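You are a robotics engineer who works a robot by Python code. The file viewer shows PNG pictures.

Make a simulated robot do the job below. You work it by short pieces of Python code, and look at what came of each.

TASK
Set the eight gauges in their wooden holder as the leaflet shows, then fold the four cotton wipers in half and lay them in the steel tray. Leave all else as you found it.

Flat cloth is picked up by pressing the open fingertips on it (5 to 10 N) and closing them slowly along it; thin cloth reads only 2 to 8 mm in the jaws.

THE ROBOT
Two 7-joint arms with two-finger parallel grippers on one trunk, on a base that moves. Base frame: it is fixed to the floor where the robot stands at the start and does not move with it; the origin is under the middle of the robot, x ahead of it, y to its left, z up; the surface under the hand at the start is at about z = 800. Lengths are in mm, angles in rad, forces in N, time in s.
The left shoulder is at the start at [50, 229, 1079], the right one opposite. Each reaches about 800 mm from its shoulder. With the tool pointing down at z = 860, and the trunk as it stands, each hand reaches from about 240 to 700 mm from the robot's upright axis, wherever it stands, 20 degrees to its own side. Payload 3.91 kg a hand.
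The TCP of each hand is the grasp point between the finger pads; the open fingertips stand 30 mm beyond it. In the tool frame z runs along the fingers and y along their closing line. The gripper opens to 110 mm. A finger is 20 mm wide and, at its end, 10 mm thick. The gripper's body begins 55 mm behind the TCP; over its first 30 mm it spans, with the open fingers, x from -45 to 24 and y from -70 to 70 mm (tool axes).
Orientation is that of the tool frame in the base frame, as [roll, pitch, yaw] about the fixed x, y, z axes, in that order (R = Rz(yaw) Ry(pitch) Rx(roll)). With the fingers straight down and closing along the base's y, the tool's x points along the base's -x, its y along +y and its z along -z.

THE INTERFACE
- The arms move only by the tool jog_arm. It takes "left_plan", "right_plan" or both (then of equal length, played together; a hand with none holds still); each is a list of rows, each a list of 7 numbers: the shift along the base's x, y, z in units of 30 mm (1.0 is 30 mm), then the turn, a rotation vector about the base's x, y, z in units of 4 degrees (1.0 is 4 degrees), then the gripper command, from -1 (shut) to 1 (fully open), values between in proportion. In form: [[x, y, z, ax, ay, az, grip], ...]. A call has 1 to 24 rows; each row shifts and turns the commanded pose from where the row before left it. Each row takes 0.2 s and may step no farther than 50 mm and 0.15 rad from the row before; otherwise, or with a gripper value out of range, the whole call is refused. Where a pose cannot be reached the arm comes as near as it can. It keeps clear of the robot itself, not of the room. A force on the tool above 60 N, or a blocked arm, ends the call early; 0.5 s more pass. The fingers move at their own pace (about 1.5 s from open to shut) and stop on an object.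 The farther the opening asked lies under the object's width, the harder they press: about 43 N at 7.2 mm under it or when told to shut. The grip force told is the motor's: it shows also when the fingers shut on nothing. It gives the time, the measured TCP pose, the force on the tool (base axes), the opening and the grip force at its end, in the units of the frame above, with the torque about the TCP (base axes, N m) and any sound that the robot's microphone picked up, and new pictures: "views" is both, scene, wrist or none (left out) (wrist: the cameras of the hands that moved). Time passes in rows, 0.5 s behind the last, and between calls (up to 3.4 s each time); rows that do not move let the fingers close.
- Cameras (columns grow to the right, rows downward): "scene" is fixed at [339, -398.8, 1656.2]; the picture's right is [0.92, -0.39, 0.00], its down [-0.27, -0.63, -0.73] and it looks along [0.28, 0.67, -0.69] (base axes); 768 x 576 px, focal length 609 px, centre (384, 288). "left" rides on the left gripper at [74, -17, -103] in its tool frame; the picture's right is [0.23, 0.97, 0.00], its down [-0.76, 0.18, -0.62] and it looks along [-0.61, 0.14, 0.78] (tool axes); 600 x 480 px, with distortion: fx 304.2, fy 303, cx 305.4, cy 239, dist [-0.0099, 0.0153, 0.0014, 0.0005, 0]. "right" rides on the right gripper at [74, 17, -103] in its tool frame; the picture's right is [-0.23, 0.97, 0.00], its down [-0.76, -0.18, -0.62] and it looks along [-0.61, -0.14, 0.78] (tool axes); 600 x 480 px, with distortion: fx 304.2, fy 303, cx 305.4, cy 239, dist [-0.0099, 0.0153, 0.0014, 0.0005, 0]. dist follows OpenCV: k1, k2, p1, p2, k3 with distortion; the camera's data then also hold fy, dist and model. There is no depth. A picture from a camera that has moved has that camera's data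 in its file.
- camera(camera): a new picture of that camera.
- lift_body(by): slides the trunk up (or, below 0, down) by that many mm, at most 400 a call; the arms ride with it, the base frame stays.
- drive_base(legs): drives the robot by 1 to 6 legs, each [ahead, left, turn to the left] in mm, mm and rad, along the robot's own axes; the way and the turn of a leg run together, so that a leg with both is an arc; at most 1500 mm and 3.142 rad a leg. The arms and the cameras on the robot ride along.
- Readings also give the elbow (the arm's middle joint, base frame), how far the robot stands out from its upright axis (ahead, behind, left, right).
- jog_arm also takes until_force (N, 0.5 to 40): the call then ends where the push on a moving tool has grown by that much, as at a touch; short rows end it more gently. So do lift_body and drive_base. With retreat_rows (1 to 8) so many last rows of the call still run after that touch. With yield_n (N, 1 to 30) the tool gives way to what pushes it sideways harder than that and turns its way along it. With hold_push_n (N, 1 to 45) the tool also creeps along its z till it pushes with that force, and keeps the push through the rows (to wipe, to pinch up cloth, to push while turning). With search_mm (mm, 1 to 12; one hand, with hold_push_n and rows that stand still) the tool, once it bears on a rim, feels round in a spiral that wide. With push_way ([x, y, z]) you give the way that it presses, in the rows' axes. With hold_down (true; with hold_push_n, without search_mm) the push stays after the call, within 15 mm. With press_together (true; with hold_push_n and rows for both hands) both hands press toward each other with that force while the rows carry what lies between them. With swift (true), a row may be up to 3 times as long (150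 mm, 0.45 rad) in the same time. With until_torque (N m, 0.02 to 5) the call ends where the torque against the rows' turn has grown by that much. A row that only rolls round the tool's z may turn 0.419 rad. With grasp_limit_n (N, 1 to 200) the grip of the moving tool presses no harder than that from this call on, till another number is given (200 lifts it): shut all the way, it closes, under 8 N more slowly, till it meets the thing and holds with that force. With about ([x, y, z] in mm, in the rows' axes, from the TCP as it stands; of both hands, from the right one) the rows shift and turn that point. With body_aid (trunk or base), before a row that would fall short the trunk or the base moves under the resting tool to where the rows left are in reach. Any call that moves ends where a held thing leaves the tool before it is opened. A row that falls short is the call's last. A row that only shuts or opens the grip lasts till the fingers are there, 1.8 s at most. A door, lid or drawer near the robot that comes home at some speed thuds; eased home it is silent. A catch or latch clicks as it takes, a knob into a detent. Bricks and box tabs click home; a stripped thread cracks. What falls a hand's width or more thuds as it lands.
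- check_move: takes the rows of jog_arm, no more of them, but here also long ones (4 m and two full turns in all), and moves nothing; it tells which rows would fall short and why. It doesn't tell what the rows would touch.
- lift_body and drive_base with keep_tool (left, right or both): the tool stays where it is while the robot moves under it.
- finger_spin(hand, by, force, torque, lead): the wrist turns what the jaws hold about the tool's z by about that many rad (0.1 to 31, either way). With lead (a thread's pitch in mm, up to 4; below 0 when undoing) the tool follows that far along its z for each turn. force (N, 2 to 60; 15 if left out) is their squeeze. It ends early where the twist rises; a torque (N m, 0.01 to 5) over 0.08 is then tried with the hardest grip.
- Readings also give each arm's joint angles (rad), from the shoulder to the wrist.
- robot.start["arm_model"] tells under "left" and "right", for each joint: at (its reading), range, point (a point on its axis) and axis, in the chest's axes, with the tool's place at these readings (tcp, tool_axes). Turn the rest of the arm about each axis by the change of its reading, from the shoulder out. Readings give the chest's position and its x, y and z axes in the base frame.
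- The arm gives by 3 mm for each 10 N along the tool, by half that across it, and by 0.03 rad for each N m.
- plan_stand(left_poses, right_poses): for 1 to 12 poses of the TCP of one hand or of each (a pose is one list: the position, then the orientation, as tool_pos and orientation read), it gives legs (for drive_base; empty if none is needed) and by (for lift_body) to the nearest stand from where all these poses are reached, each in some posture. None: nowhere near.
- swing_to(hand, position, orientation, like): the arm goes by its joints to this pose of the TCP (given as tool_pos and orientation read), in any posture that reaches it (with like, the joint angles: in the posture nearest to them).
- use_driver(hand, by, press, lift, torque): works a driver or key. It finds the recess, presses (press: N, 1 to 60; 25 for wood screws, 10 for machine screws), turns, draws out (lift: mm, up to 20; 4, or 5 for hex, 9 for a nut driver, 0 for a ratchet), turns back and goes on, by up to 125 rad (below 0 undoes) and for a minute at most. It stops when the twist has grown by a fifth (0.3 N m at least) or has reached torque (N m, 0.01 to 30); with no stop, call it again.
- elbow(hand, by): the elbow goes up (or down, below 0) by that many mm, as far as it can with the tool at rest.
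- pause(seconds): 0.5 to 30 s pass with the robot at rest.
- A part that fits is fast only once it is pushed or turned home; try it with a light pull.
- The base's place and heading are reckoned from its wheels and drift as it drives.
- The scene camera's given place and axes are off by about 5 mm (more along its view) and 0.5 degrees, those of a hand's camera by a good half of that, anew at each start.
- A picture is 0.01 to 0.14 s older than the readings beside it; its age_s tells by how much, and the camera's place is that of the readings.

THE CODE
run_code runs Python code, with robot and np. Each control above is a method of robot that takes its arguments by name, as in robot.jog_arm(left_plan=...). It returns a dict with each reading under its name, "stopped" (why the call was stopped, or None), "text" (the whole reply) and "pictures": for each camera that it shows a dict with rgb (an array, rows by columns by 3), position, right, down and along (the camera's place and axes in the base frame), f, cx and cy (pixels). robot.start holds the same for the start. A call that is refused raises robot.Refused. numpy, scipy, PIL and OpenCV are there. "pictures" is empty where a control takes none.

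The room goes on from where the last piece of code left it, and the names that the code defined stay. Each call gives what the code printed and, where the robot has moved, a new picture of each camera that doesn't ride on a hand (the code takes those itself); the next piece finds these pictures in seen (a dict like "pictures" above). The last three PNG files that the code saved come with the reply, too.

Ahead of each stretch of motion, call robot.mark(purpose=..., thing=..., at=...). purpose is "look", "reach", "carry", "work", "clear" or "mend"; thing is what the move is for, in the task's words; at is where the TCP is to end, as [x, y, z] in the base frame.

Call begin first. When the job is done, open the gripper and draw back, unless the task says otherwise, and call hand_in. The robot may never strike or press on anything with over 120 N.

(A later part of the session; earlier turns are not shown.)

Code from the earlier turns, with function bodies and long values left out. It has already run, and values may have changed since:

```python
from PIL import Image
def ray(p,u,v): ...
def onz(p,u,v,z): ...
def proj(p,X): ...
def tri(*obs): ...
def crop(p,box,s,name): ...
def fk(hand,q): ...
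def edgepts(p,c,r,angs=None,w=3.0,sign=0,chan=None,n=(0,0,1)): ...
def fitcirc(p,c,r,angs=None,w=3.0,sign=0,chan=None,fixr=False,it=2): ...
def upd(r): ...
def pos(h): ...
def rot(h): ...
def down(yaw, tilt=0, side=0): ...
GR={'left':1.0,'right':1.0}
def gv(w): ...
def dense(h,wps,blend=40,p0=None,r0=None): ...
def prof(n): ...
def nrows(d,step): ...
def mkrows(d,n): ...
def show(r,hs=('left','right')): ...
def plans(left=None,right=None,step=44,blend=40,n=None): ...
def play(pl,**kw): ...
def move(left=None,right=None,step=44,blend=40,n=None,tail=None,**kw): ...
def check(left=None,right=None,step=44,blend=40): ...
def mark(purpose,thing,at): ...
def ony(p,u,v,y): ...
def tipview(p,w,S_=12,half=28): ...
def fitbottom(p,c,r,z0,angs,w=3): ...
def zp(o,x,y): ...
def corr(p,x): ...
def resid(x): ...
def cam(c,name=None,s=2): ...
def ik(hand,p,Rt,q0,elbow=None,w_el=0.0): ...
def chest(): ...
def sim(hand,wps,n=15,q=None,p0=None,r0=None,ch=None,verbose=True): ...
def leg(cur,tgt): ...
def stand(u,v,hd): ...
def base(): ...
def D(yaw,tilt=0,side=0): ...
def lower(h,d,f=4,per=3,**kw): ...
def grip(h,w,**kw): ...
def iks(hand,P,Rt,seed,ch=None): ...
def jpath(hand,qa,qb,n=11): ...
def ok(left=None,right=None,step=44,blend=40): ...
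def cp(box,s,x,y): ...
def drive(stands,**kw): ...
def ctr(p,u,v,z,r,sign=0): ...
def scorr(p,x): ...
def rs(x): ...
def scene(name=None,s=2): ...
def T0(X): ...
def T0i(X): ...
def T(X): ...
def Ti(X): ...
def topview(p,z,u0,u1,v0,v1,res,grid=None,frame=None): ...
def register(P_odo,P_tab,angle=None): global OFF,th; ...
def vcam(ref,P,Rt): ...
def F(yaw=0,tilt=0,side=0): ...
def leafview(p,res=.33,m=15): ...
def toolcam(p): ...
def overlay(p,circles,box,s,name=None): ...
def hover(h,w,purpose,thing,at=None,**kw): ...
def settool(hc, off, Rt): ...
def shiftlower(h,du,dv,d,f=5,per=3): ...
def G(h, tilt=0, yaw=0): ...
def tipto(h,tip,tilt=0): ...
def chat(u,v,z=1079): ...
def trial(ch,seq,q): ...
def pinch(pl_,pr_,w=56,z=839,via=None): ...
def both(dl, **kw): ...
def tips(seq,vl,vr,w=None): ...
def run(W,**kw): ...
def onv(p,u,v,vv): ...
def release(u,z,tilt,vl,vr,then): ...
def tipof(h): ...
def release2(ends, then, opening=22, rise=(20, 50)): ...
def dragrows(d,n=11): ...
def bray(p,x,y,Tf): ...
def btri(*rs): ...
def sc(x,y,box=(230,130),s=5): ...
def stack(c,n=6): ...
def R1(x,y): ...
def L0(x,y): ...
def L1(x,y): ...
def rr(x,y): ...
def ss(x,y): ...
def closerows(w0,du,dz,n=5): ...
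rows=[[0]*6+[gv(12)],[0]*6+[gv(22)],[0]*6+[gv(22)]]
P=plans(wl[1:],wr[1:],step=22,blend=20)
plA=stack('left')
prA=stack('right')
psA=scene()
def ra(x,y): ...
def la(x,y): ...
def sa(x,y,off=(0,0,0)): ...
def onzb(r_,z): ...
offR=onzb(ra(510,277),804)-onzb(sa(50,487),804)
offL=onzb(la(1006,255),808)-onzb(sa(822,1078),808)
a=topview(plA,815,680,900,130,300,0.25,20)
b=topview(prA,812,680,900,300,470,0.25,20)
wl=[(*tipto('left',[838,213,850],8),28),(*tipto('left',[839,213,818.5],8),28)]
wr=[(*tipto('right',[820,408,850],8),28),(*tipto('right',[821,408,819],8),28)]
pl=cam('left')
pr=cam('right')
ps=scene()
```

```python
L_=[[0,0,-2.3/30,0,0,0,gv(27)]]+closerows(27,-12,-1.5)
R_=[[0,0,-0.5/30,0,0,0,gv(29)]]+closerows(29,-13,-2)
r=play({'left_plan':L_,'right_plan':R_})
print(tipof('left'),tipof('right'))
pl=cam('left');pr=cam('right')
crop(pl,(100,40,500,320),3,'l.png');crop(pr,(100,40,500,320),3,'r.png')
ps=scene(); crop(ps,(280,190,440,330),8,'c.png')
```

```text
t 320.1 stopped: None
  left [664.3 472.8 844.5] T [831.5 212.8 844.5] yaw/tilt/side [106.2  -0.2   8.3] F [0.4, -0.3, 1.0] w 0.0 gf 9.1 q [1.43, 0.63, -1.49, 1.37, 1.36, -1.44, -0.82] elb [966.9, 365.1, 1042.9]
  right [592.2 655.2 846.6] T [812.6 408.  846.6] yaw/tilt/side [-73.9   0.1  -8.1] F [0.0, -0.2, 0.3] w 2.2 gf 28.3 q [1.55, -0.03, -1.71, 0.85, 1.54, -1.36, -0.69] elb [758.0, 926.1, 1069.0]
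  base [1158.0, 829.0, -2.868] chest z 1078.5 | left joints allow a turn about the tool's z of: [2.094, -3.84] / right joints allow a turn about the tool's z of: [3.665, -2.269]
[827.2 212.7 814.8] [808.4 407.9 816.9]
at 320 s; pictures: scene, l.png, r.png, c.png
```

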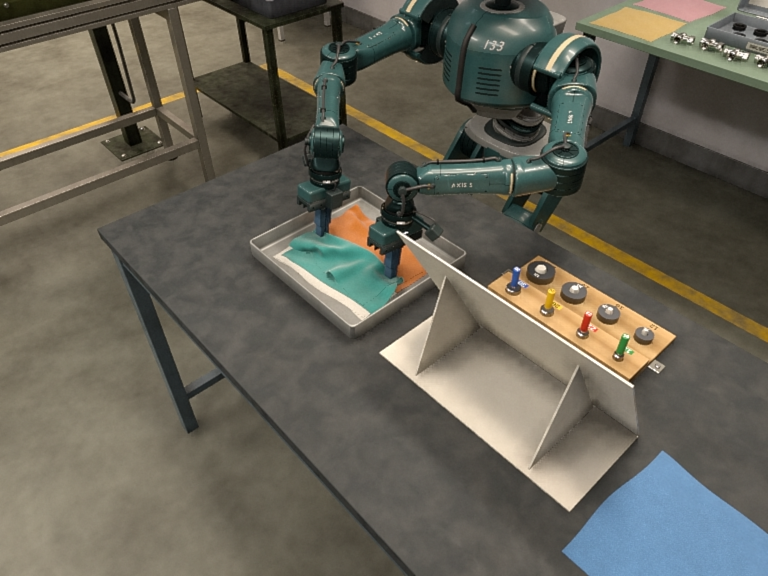

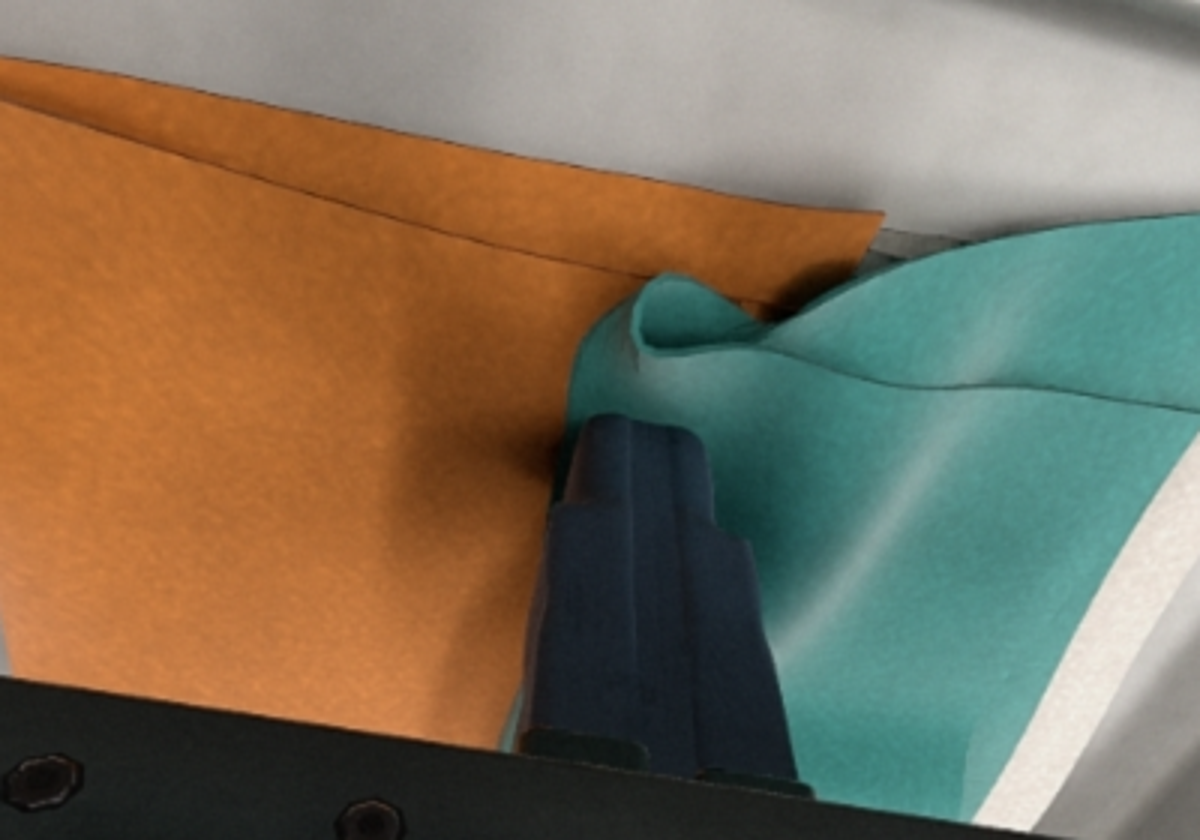

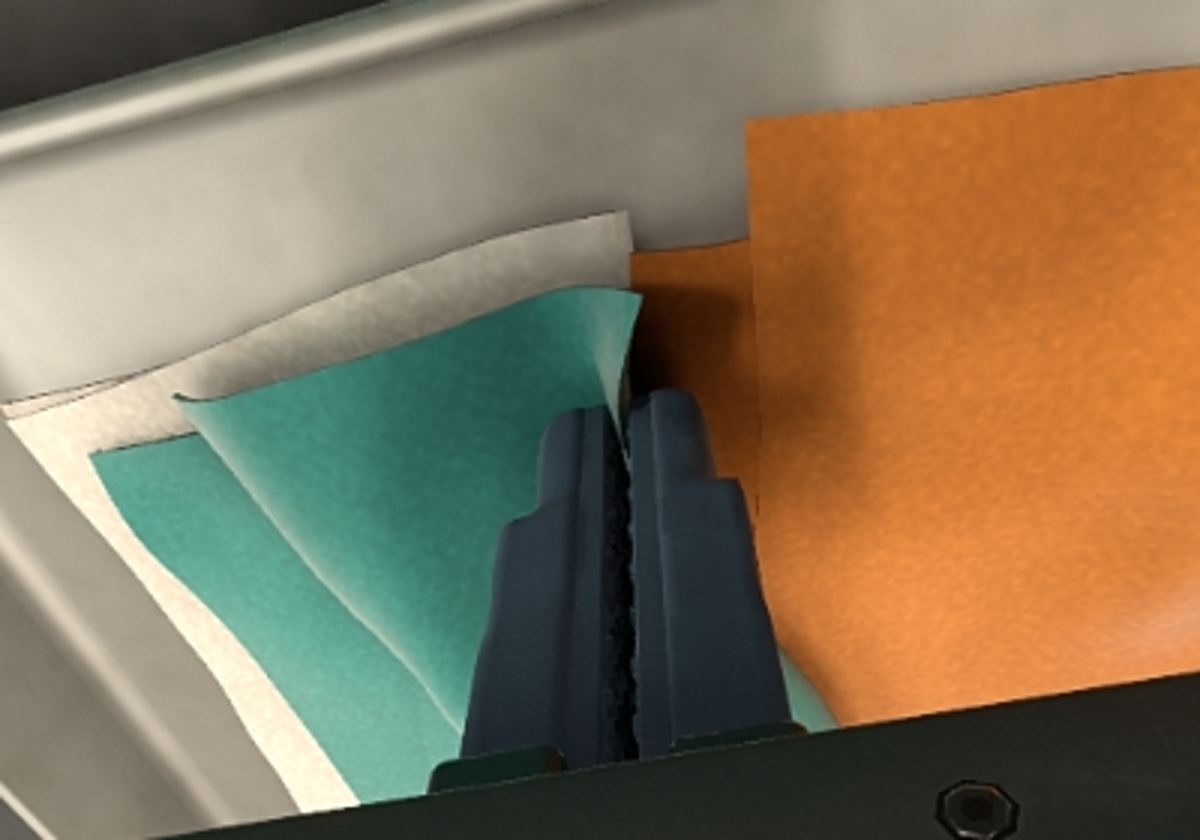

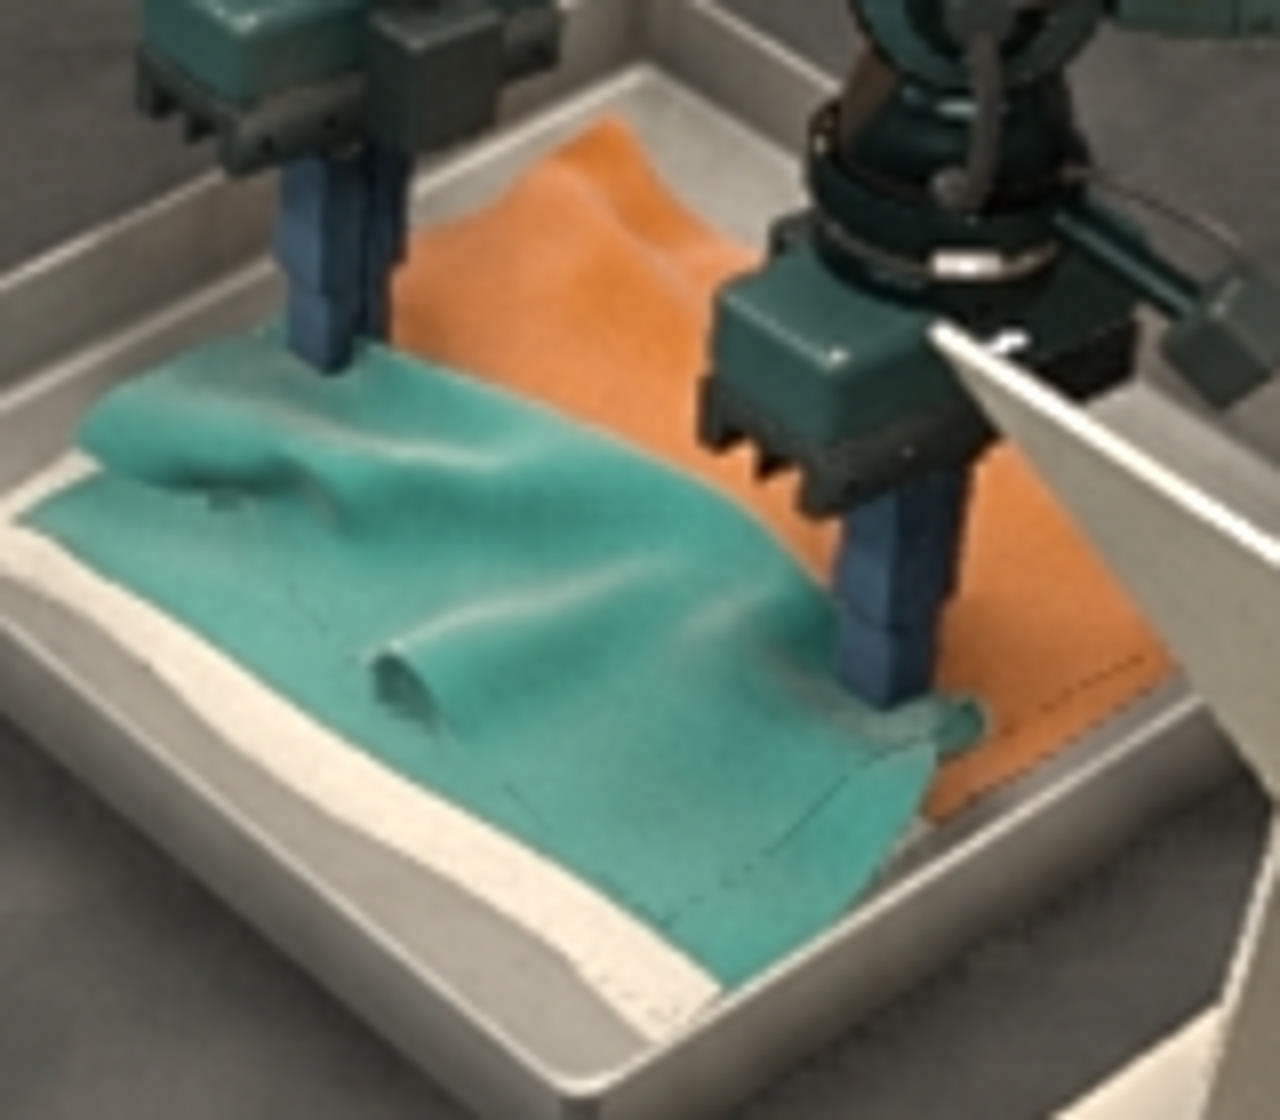

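```python
wl=[(*tipto('left',[829,212,832],10),0),(*tipto('left',[852,207,852],34),28)]
wr=[(*tipto('right',[802,408,845],12),None),(*tipto('right',[783,408,893],18),None)]
mark('mend','teal wiper (take up its fold)',wl[-1][0])
if ok(wl,wr): r=move(wl,wr,step=13,blend=10)
print(tipof('left'),tipof('right'))
plA=stack('left');pr=cam('right')
crop(plA,(100,20,500,320),3.5,'l.png');crop(pr,(100,40,500,320),3,'r.png')
psA=scene(); crop(psA,(270,200,420,330),9,'c.png')
```

```text
t 323.3 stopped: None
  left [701.1 477.3 876.4] T [868.1 206.9 876.4] yaw/tilt/side [106.1  -0.1  33.7] F [0.5, -0.2, -0.1] w 27.0 gf 0.0 q [1.39, 0.9, -1.5, 1.92, 0.92, -1.26, -0.46] elb [1037.0, 318.2, 1044.0]
  right [572.3 649.5 921.4] T [791.9 408.  921.4] yaw/tilt/side [-73.9  -0.2 -17.7] F [-0.1, -0.5, -0.5] w 2.2 gf 28.1 q [1.68, 0.01, -1.71, 0.94, 1.49, -1.35, -0.62] elb [756.0, 937.0, 1112.2]
  base [1158.0, 829.0, -2.868] chest z 1078.9 | left joints allow a turn about the tool's z of: [2.967, -4.887] / right joints allow a turn about the tool's z of: [3.665, -2.269]
[851.5 206.9 851.4] [782.8 408.1 892.8]
at 323 s; pictures: scene, l.png, r.png, c.png
```

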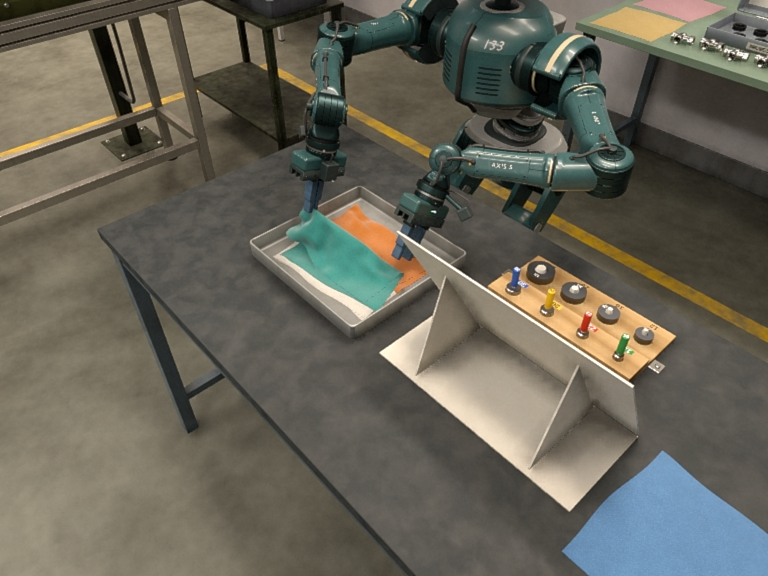

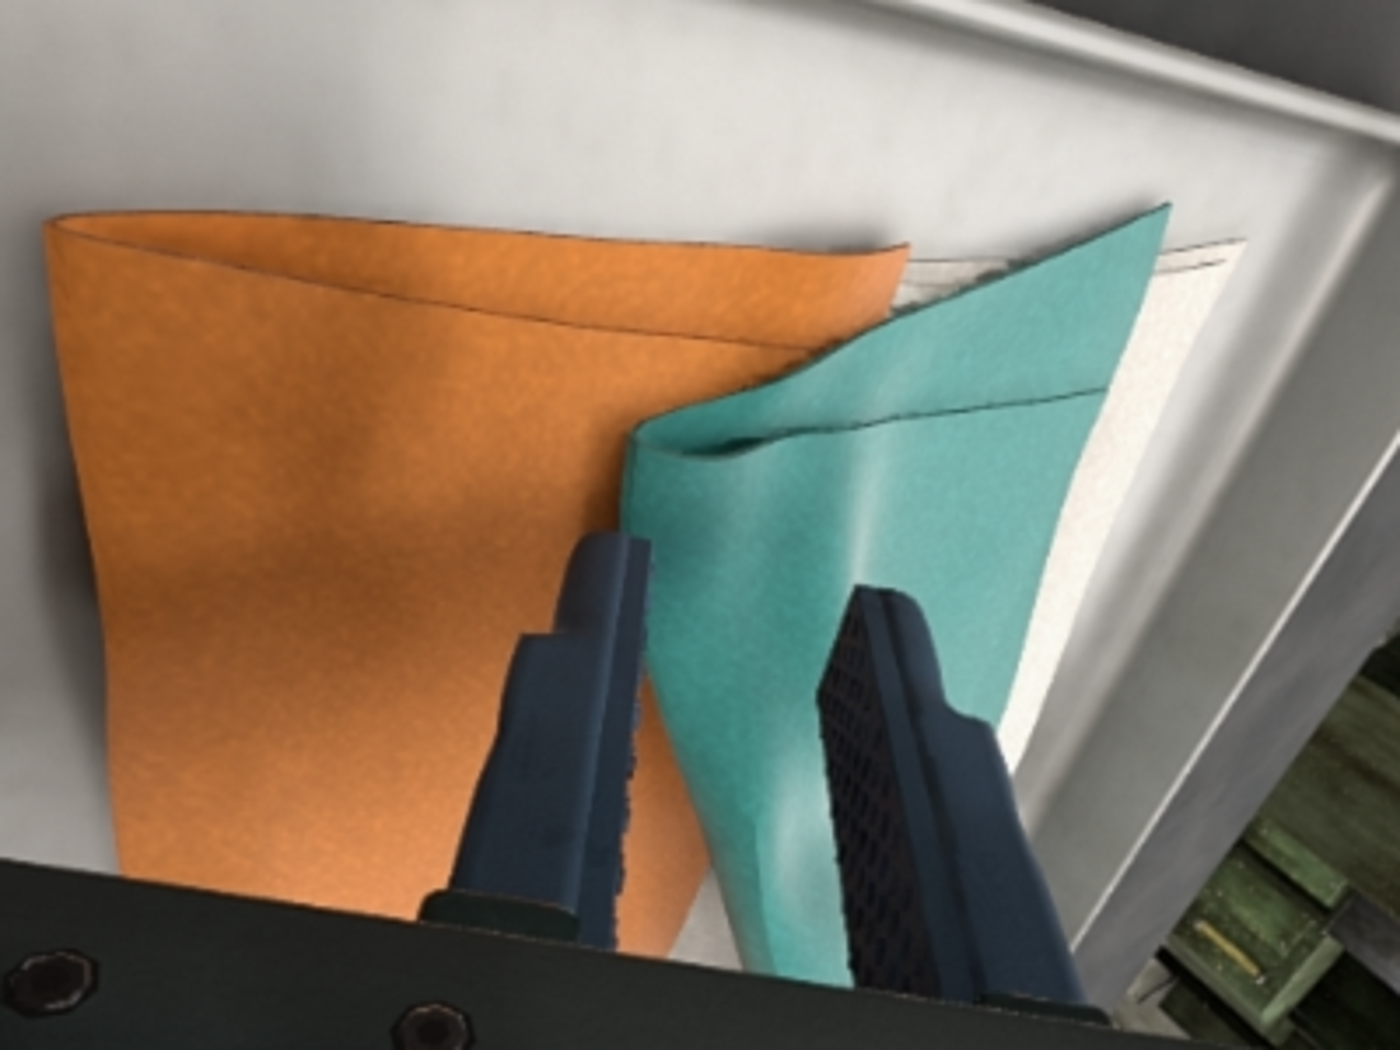

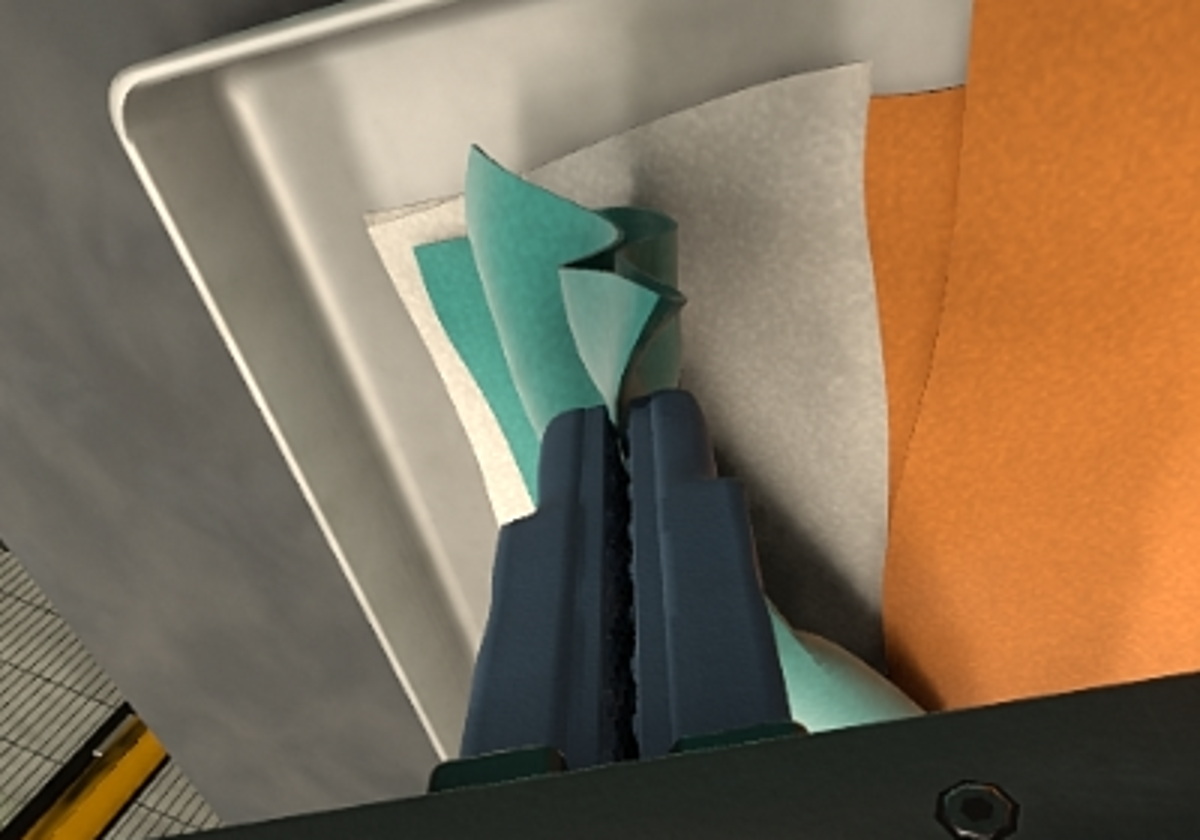

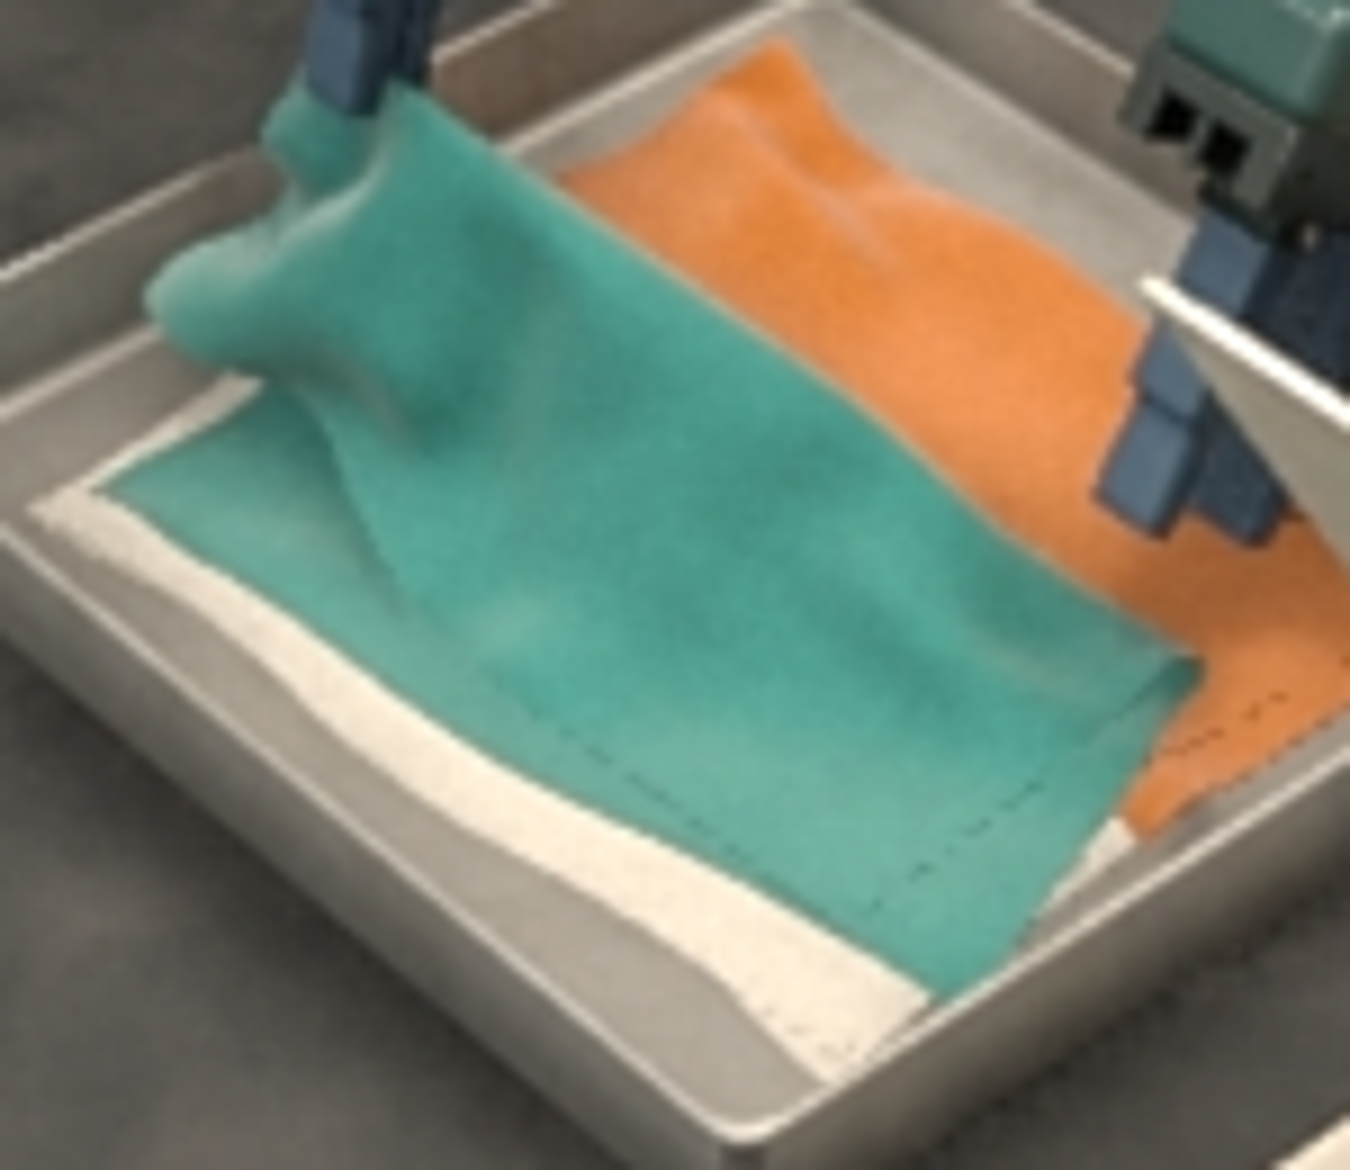

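```python
offL=onzb(la(1247,238),808)-onzb(sa(828,1082),808);print(offL.round(1))
print('tip',btri(la(635,432),sa(1203,660,offL)))
print('top corner',btri(la(1105,390),sa(868,920,offL)),'bottom',onzb(la(1171,202),807).round(1))
sil=np.array([(1203,660),(1130,618),(1060,572),(1000,530),(940,475),(880,422),(800,365),(700,295)],float)
sil=np.array([np.interp(np.linspace(0,len(sil)-1,300),np.arange(len(sil)),sil[:,i]) for i in(0,1)]).T
for q in [(635,432),(621,520),(647,665),(690,800),(720,890)]:
    res=[btri(la(*q),sa(*s_,offL)) for s_ in sil];k=int(np.argmin([x[1][0] for x in res]));print(q,res[k],sil[k].round())
print('top edge', [btri(la(*a_),sa(*b_,offL)) for a_,b_ in [((715,458),(1150,690)),((800,435),(1090,735))]])
```

```text
[-4.1  9.7  0. ]
tip (array([850.1, 196.8, 814.3]), [0.8, 0.8])
top corner (array([737. , 187.5, 813.8]), [1.7, 1.7]) bottom [731.4 154.  807. ]
(635, 432) (array([850.1, 196.8, 814.3]), [0.8, 0.8]) [1203.  660.]
(621, 520) (array([849.5, 211.5, 813.5]), [0.1, 0.1]) [1160.  635.]
(647, 665) (array([842.6, 237.6, 820. ]), [0.1, 0.1]) [1062.  574.]
(690, 800) (array([834.6, 262.5, 832.1]), [0.0, 0.0]) [965. 498.]
(720, 890) (array([829.5, 279.4, 842.2]), [0.0, 0.0]) [900. 440.]
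top edge [(array([834.4, 199.8, 814.2]), [1.0, 1.0]), (array([814.9, 198.1, 812.3]), [0.0, 0.0])]
at 323 s; pictures: none, as the robot has not moved
```

```python
wl=[(*tipto('left',[846,268,858],40),24),(*tipto('left',[817,276,826.5],40),24)]
mark('mend','teal wiper (take up its fold)',tipto('left',[825,226,826],40)[0])
if ok(wl,None): r=move(wl,None,step=16,blend=10)
print(tipof('left'))
pl=cam('left');crop(pl,(100,40,500,320),3,'l.png')
ps=scene(); crop(ps,(270,200,420,330),8,'c.png')
```

```text
t 325.5 stopped: None
  left [651.5 534.9 849.4] T [836.4 276.  849.4] yaw/tilt/side [106.1   0.1  40.2] F [0.4, 0.1, -0.2] w 24.0 gf 0.0 q [1.34, 0.68, -1.54, 1.79, 0.7, -1.23, -0.3] elb [982.0, 357.3, 1022.0]
  base [1158.0, 829.0, -2.868] chest z 1079.8 | left joints allow a turn about the tool's z of: [3.316, -4.538]
[817.  276.  826.5]
at 326 s; pictures: scene, l.png, c.png
```

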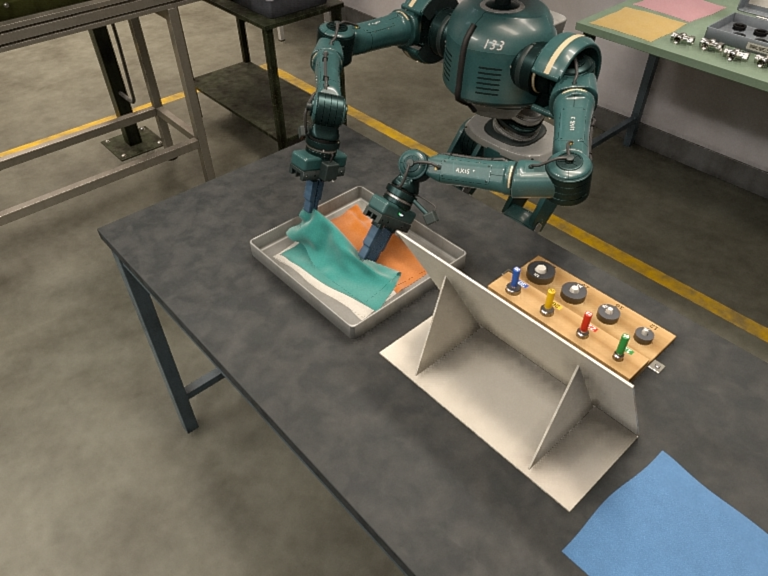

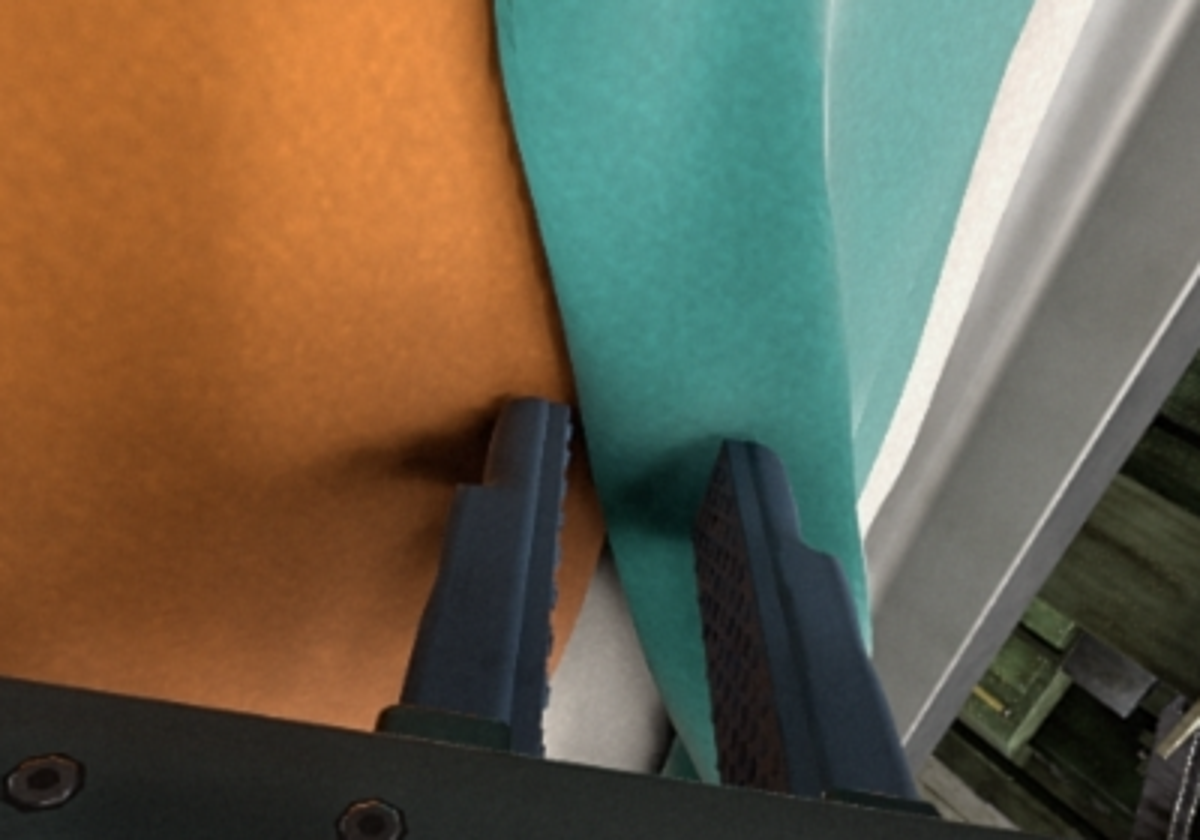

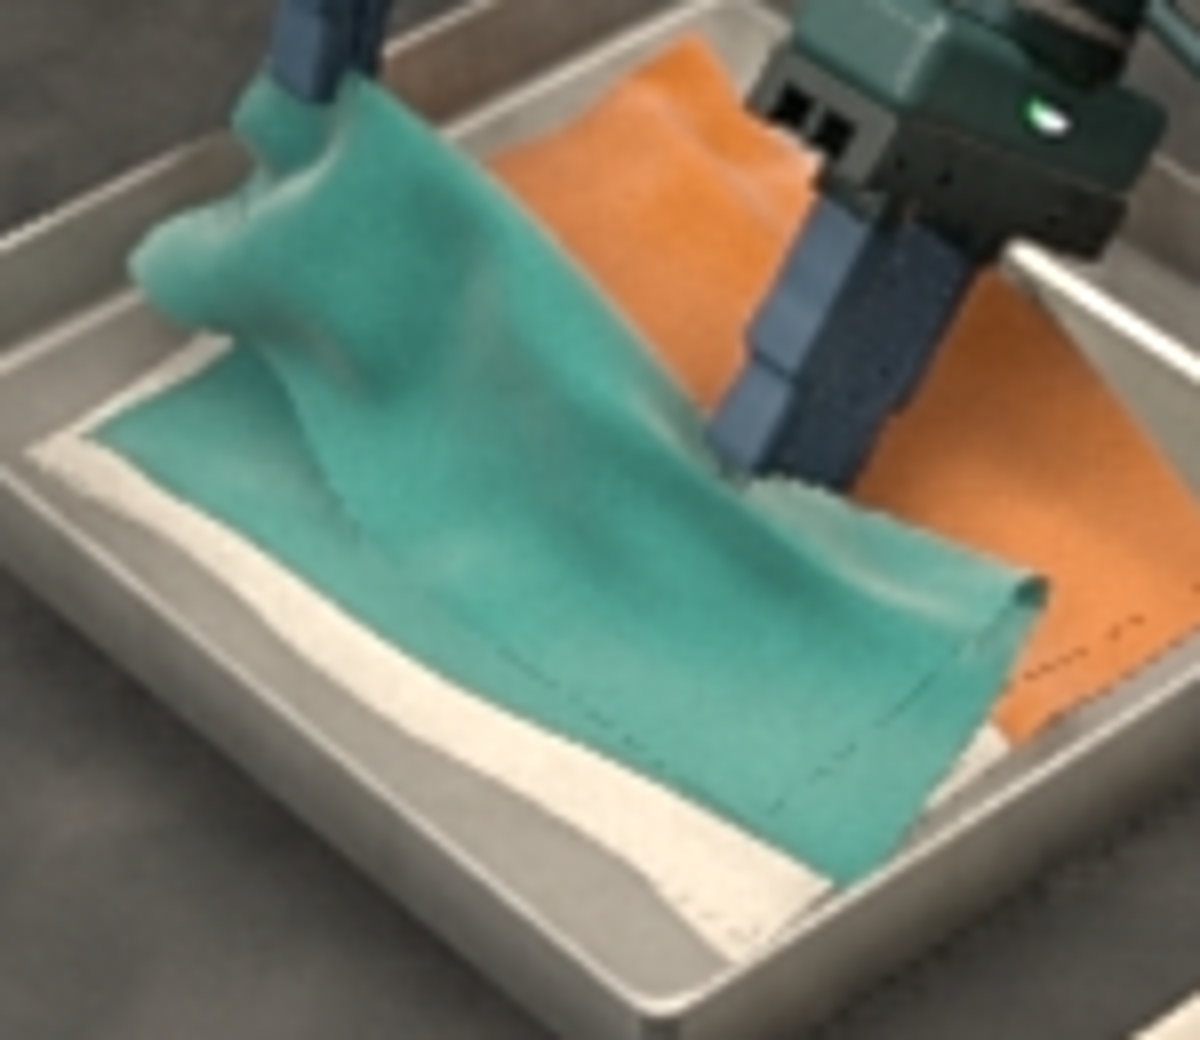

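```python
dv=(Ti([-10,0,8.6])-Ti([0,0,0]))/30/3
r=play({'left_plan':[[*dv,0,0,0,gv(x)] for x in (33,42,50)]})
print(tipof('left'))
plA=stack('left');crop(plA,(100,20,500,320),3.5,'l.png')
psA=scene(); crop(psA,(270,200,420,330),9,'c.png')
```

```text
t 326.5 stopped: None
  left [642.1 532.2 858.9] T [826.6 276.  858.9] yaw/tilt/side [106.1   0.2  40.2] F [0.5, -0.2, -0.3] w 50.2 gf 0.1 q [1.35, 0.66, -1.53, 1.76, 0.73, -1.23, -0.33] elb [977.8, 358.9, 1026.0]
  base [1158.0, 829.0, -2.868] chest z 1079.8 | left joints allow a turn about the tool's z of: [3.316, -4.538]
[807.2 276.1 836. ]
at 327 s; pictures: scene, l.png, c.png
```

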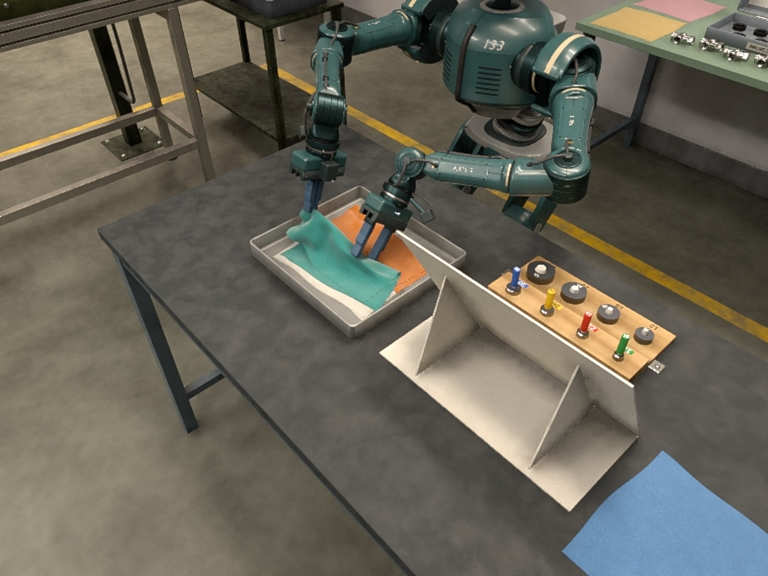

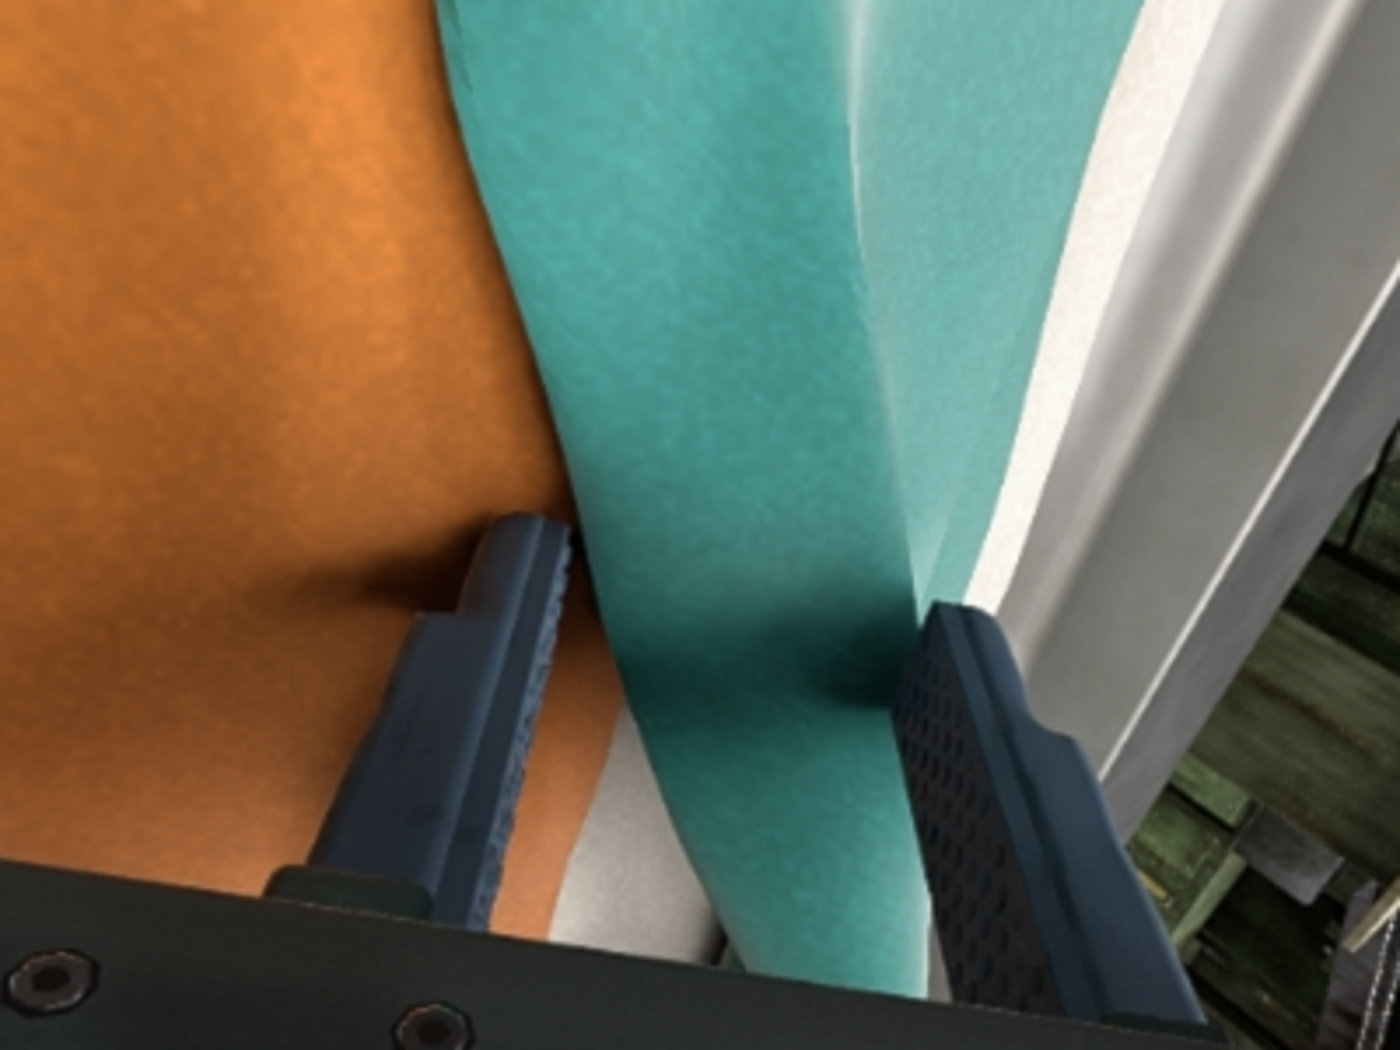

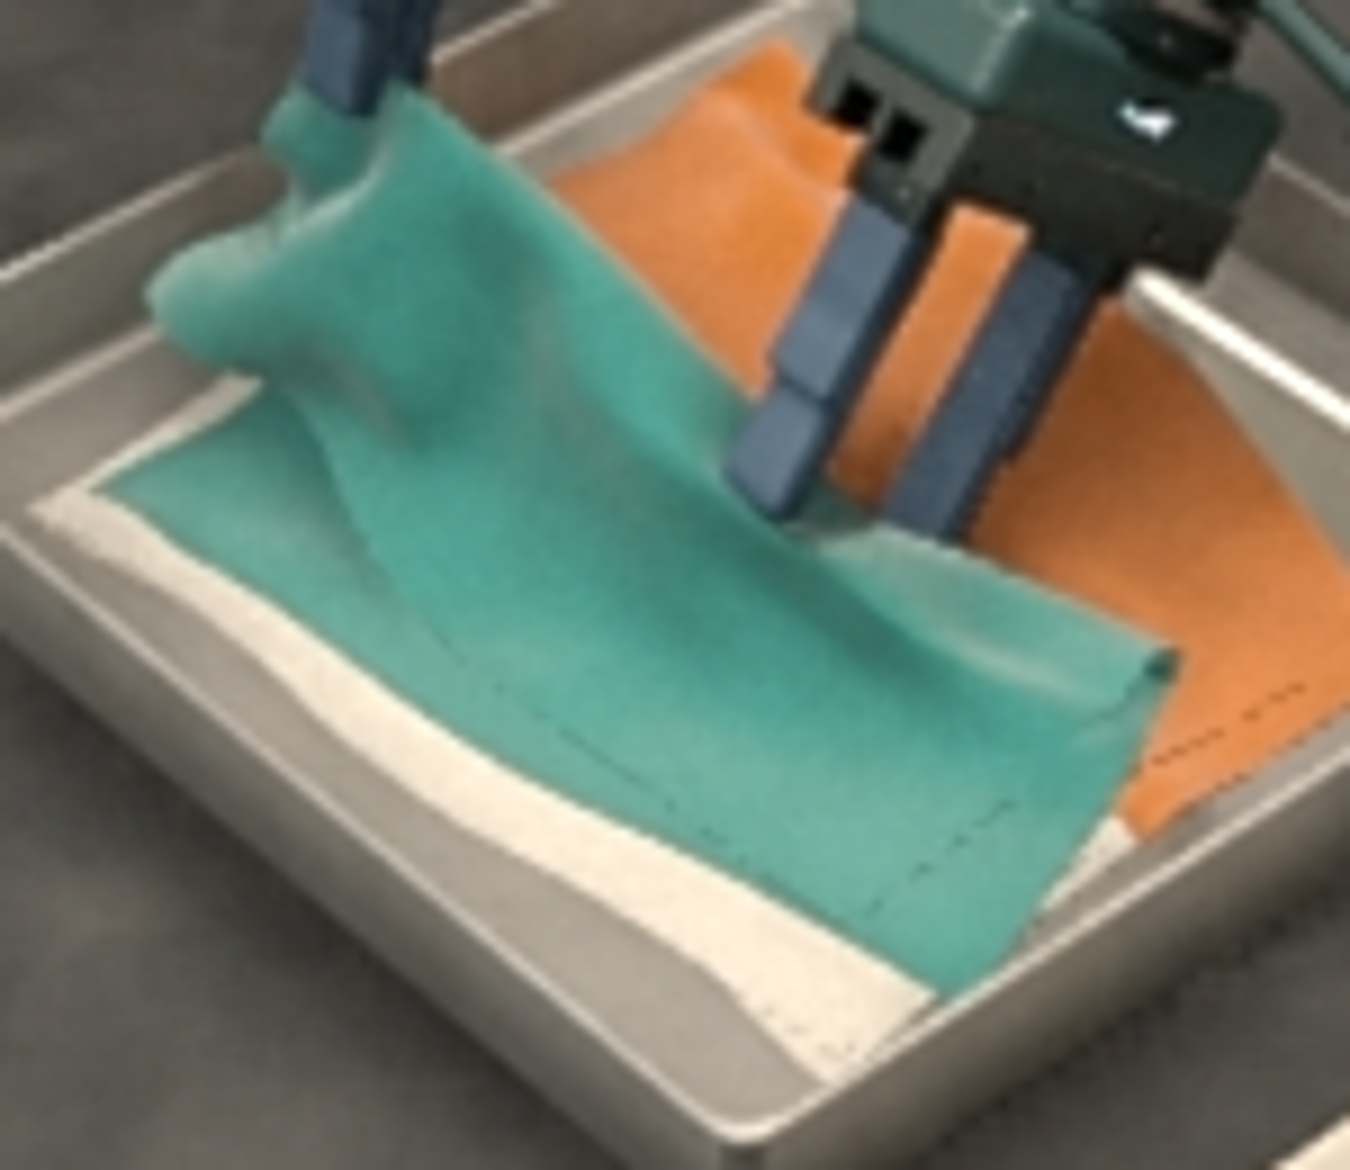

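```python
wr=[(*tipto('right',[848,416,902],18),None)]
if ok(None,wr): r=move(None,wr,step=11)
print(tipof('left'),tipof('right'))
plA=stack('left');crop(plA,(100,20,500,320),3.5,'l.png');pr=cam('right');crop(pr,(100,40,500,320),3,'r.png')
psA=scene(); crop(psA,(270,200,420,330),9,'c.png')
```

```text
t 328.6 stopped: None
  right [633.1 674.9 931. ] T [857.4 415.6 931. ] yaw/tilt/side [-73.9   0.1 -18.1] F [-0.1, -0.3, -0.6] w 2.2 gf 28.0 q [1.73, 0.17, -1.7, 1.36, 1.45, -1.39, -0.36] elb [744.9, 987.1, 1126.0]
  base [1158.0, 829.0, -2.868] chest z 1079.8 | right joints allow a turn about the tool's z of: [3.316, -2.618]
[807.4 276.  835.8] [848.  415.6 902.5]
at 329 s; pictures: scene, l.png, r.png, c.png
```

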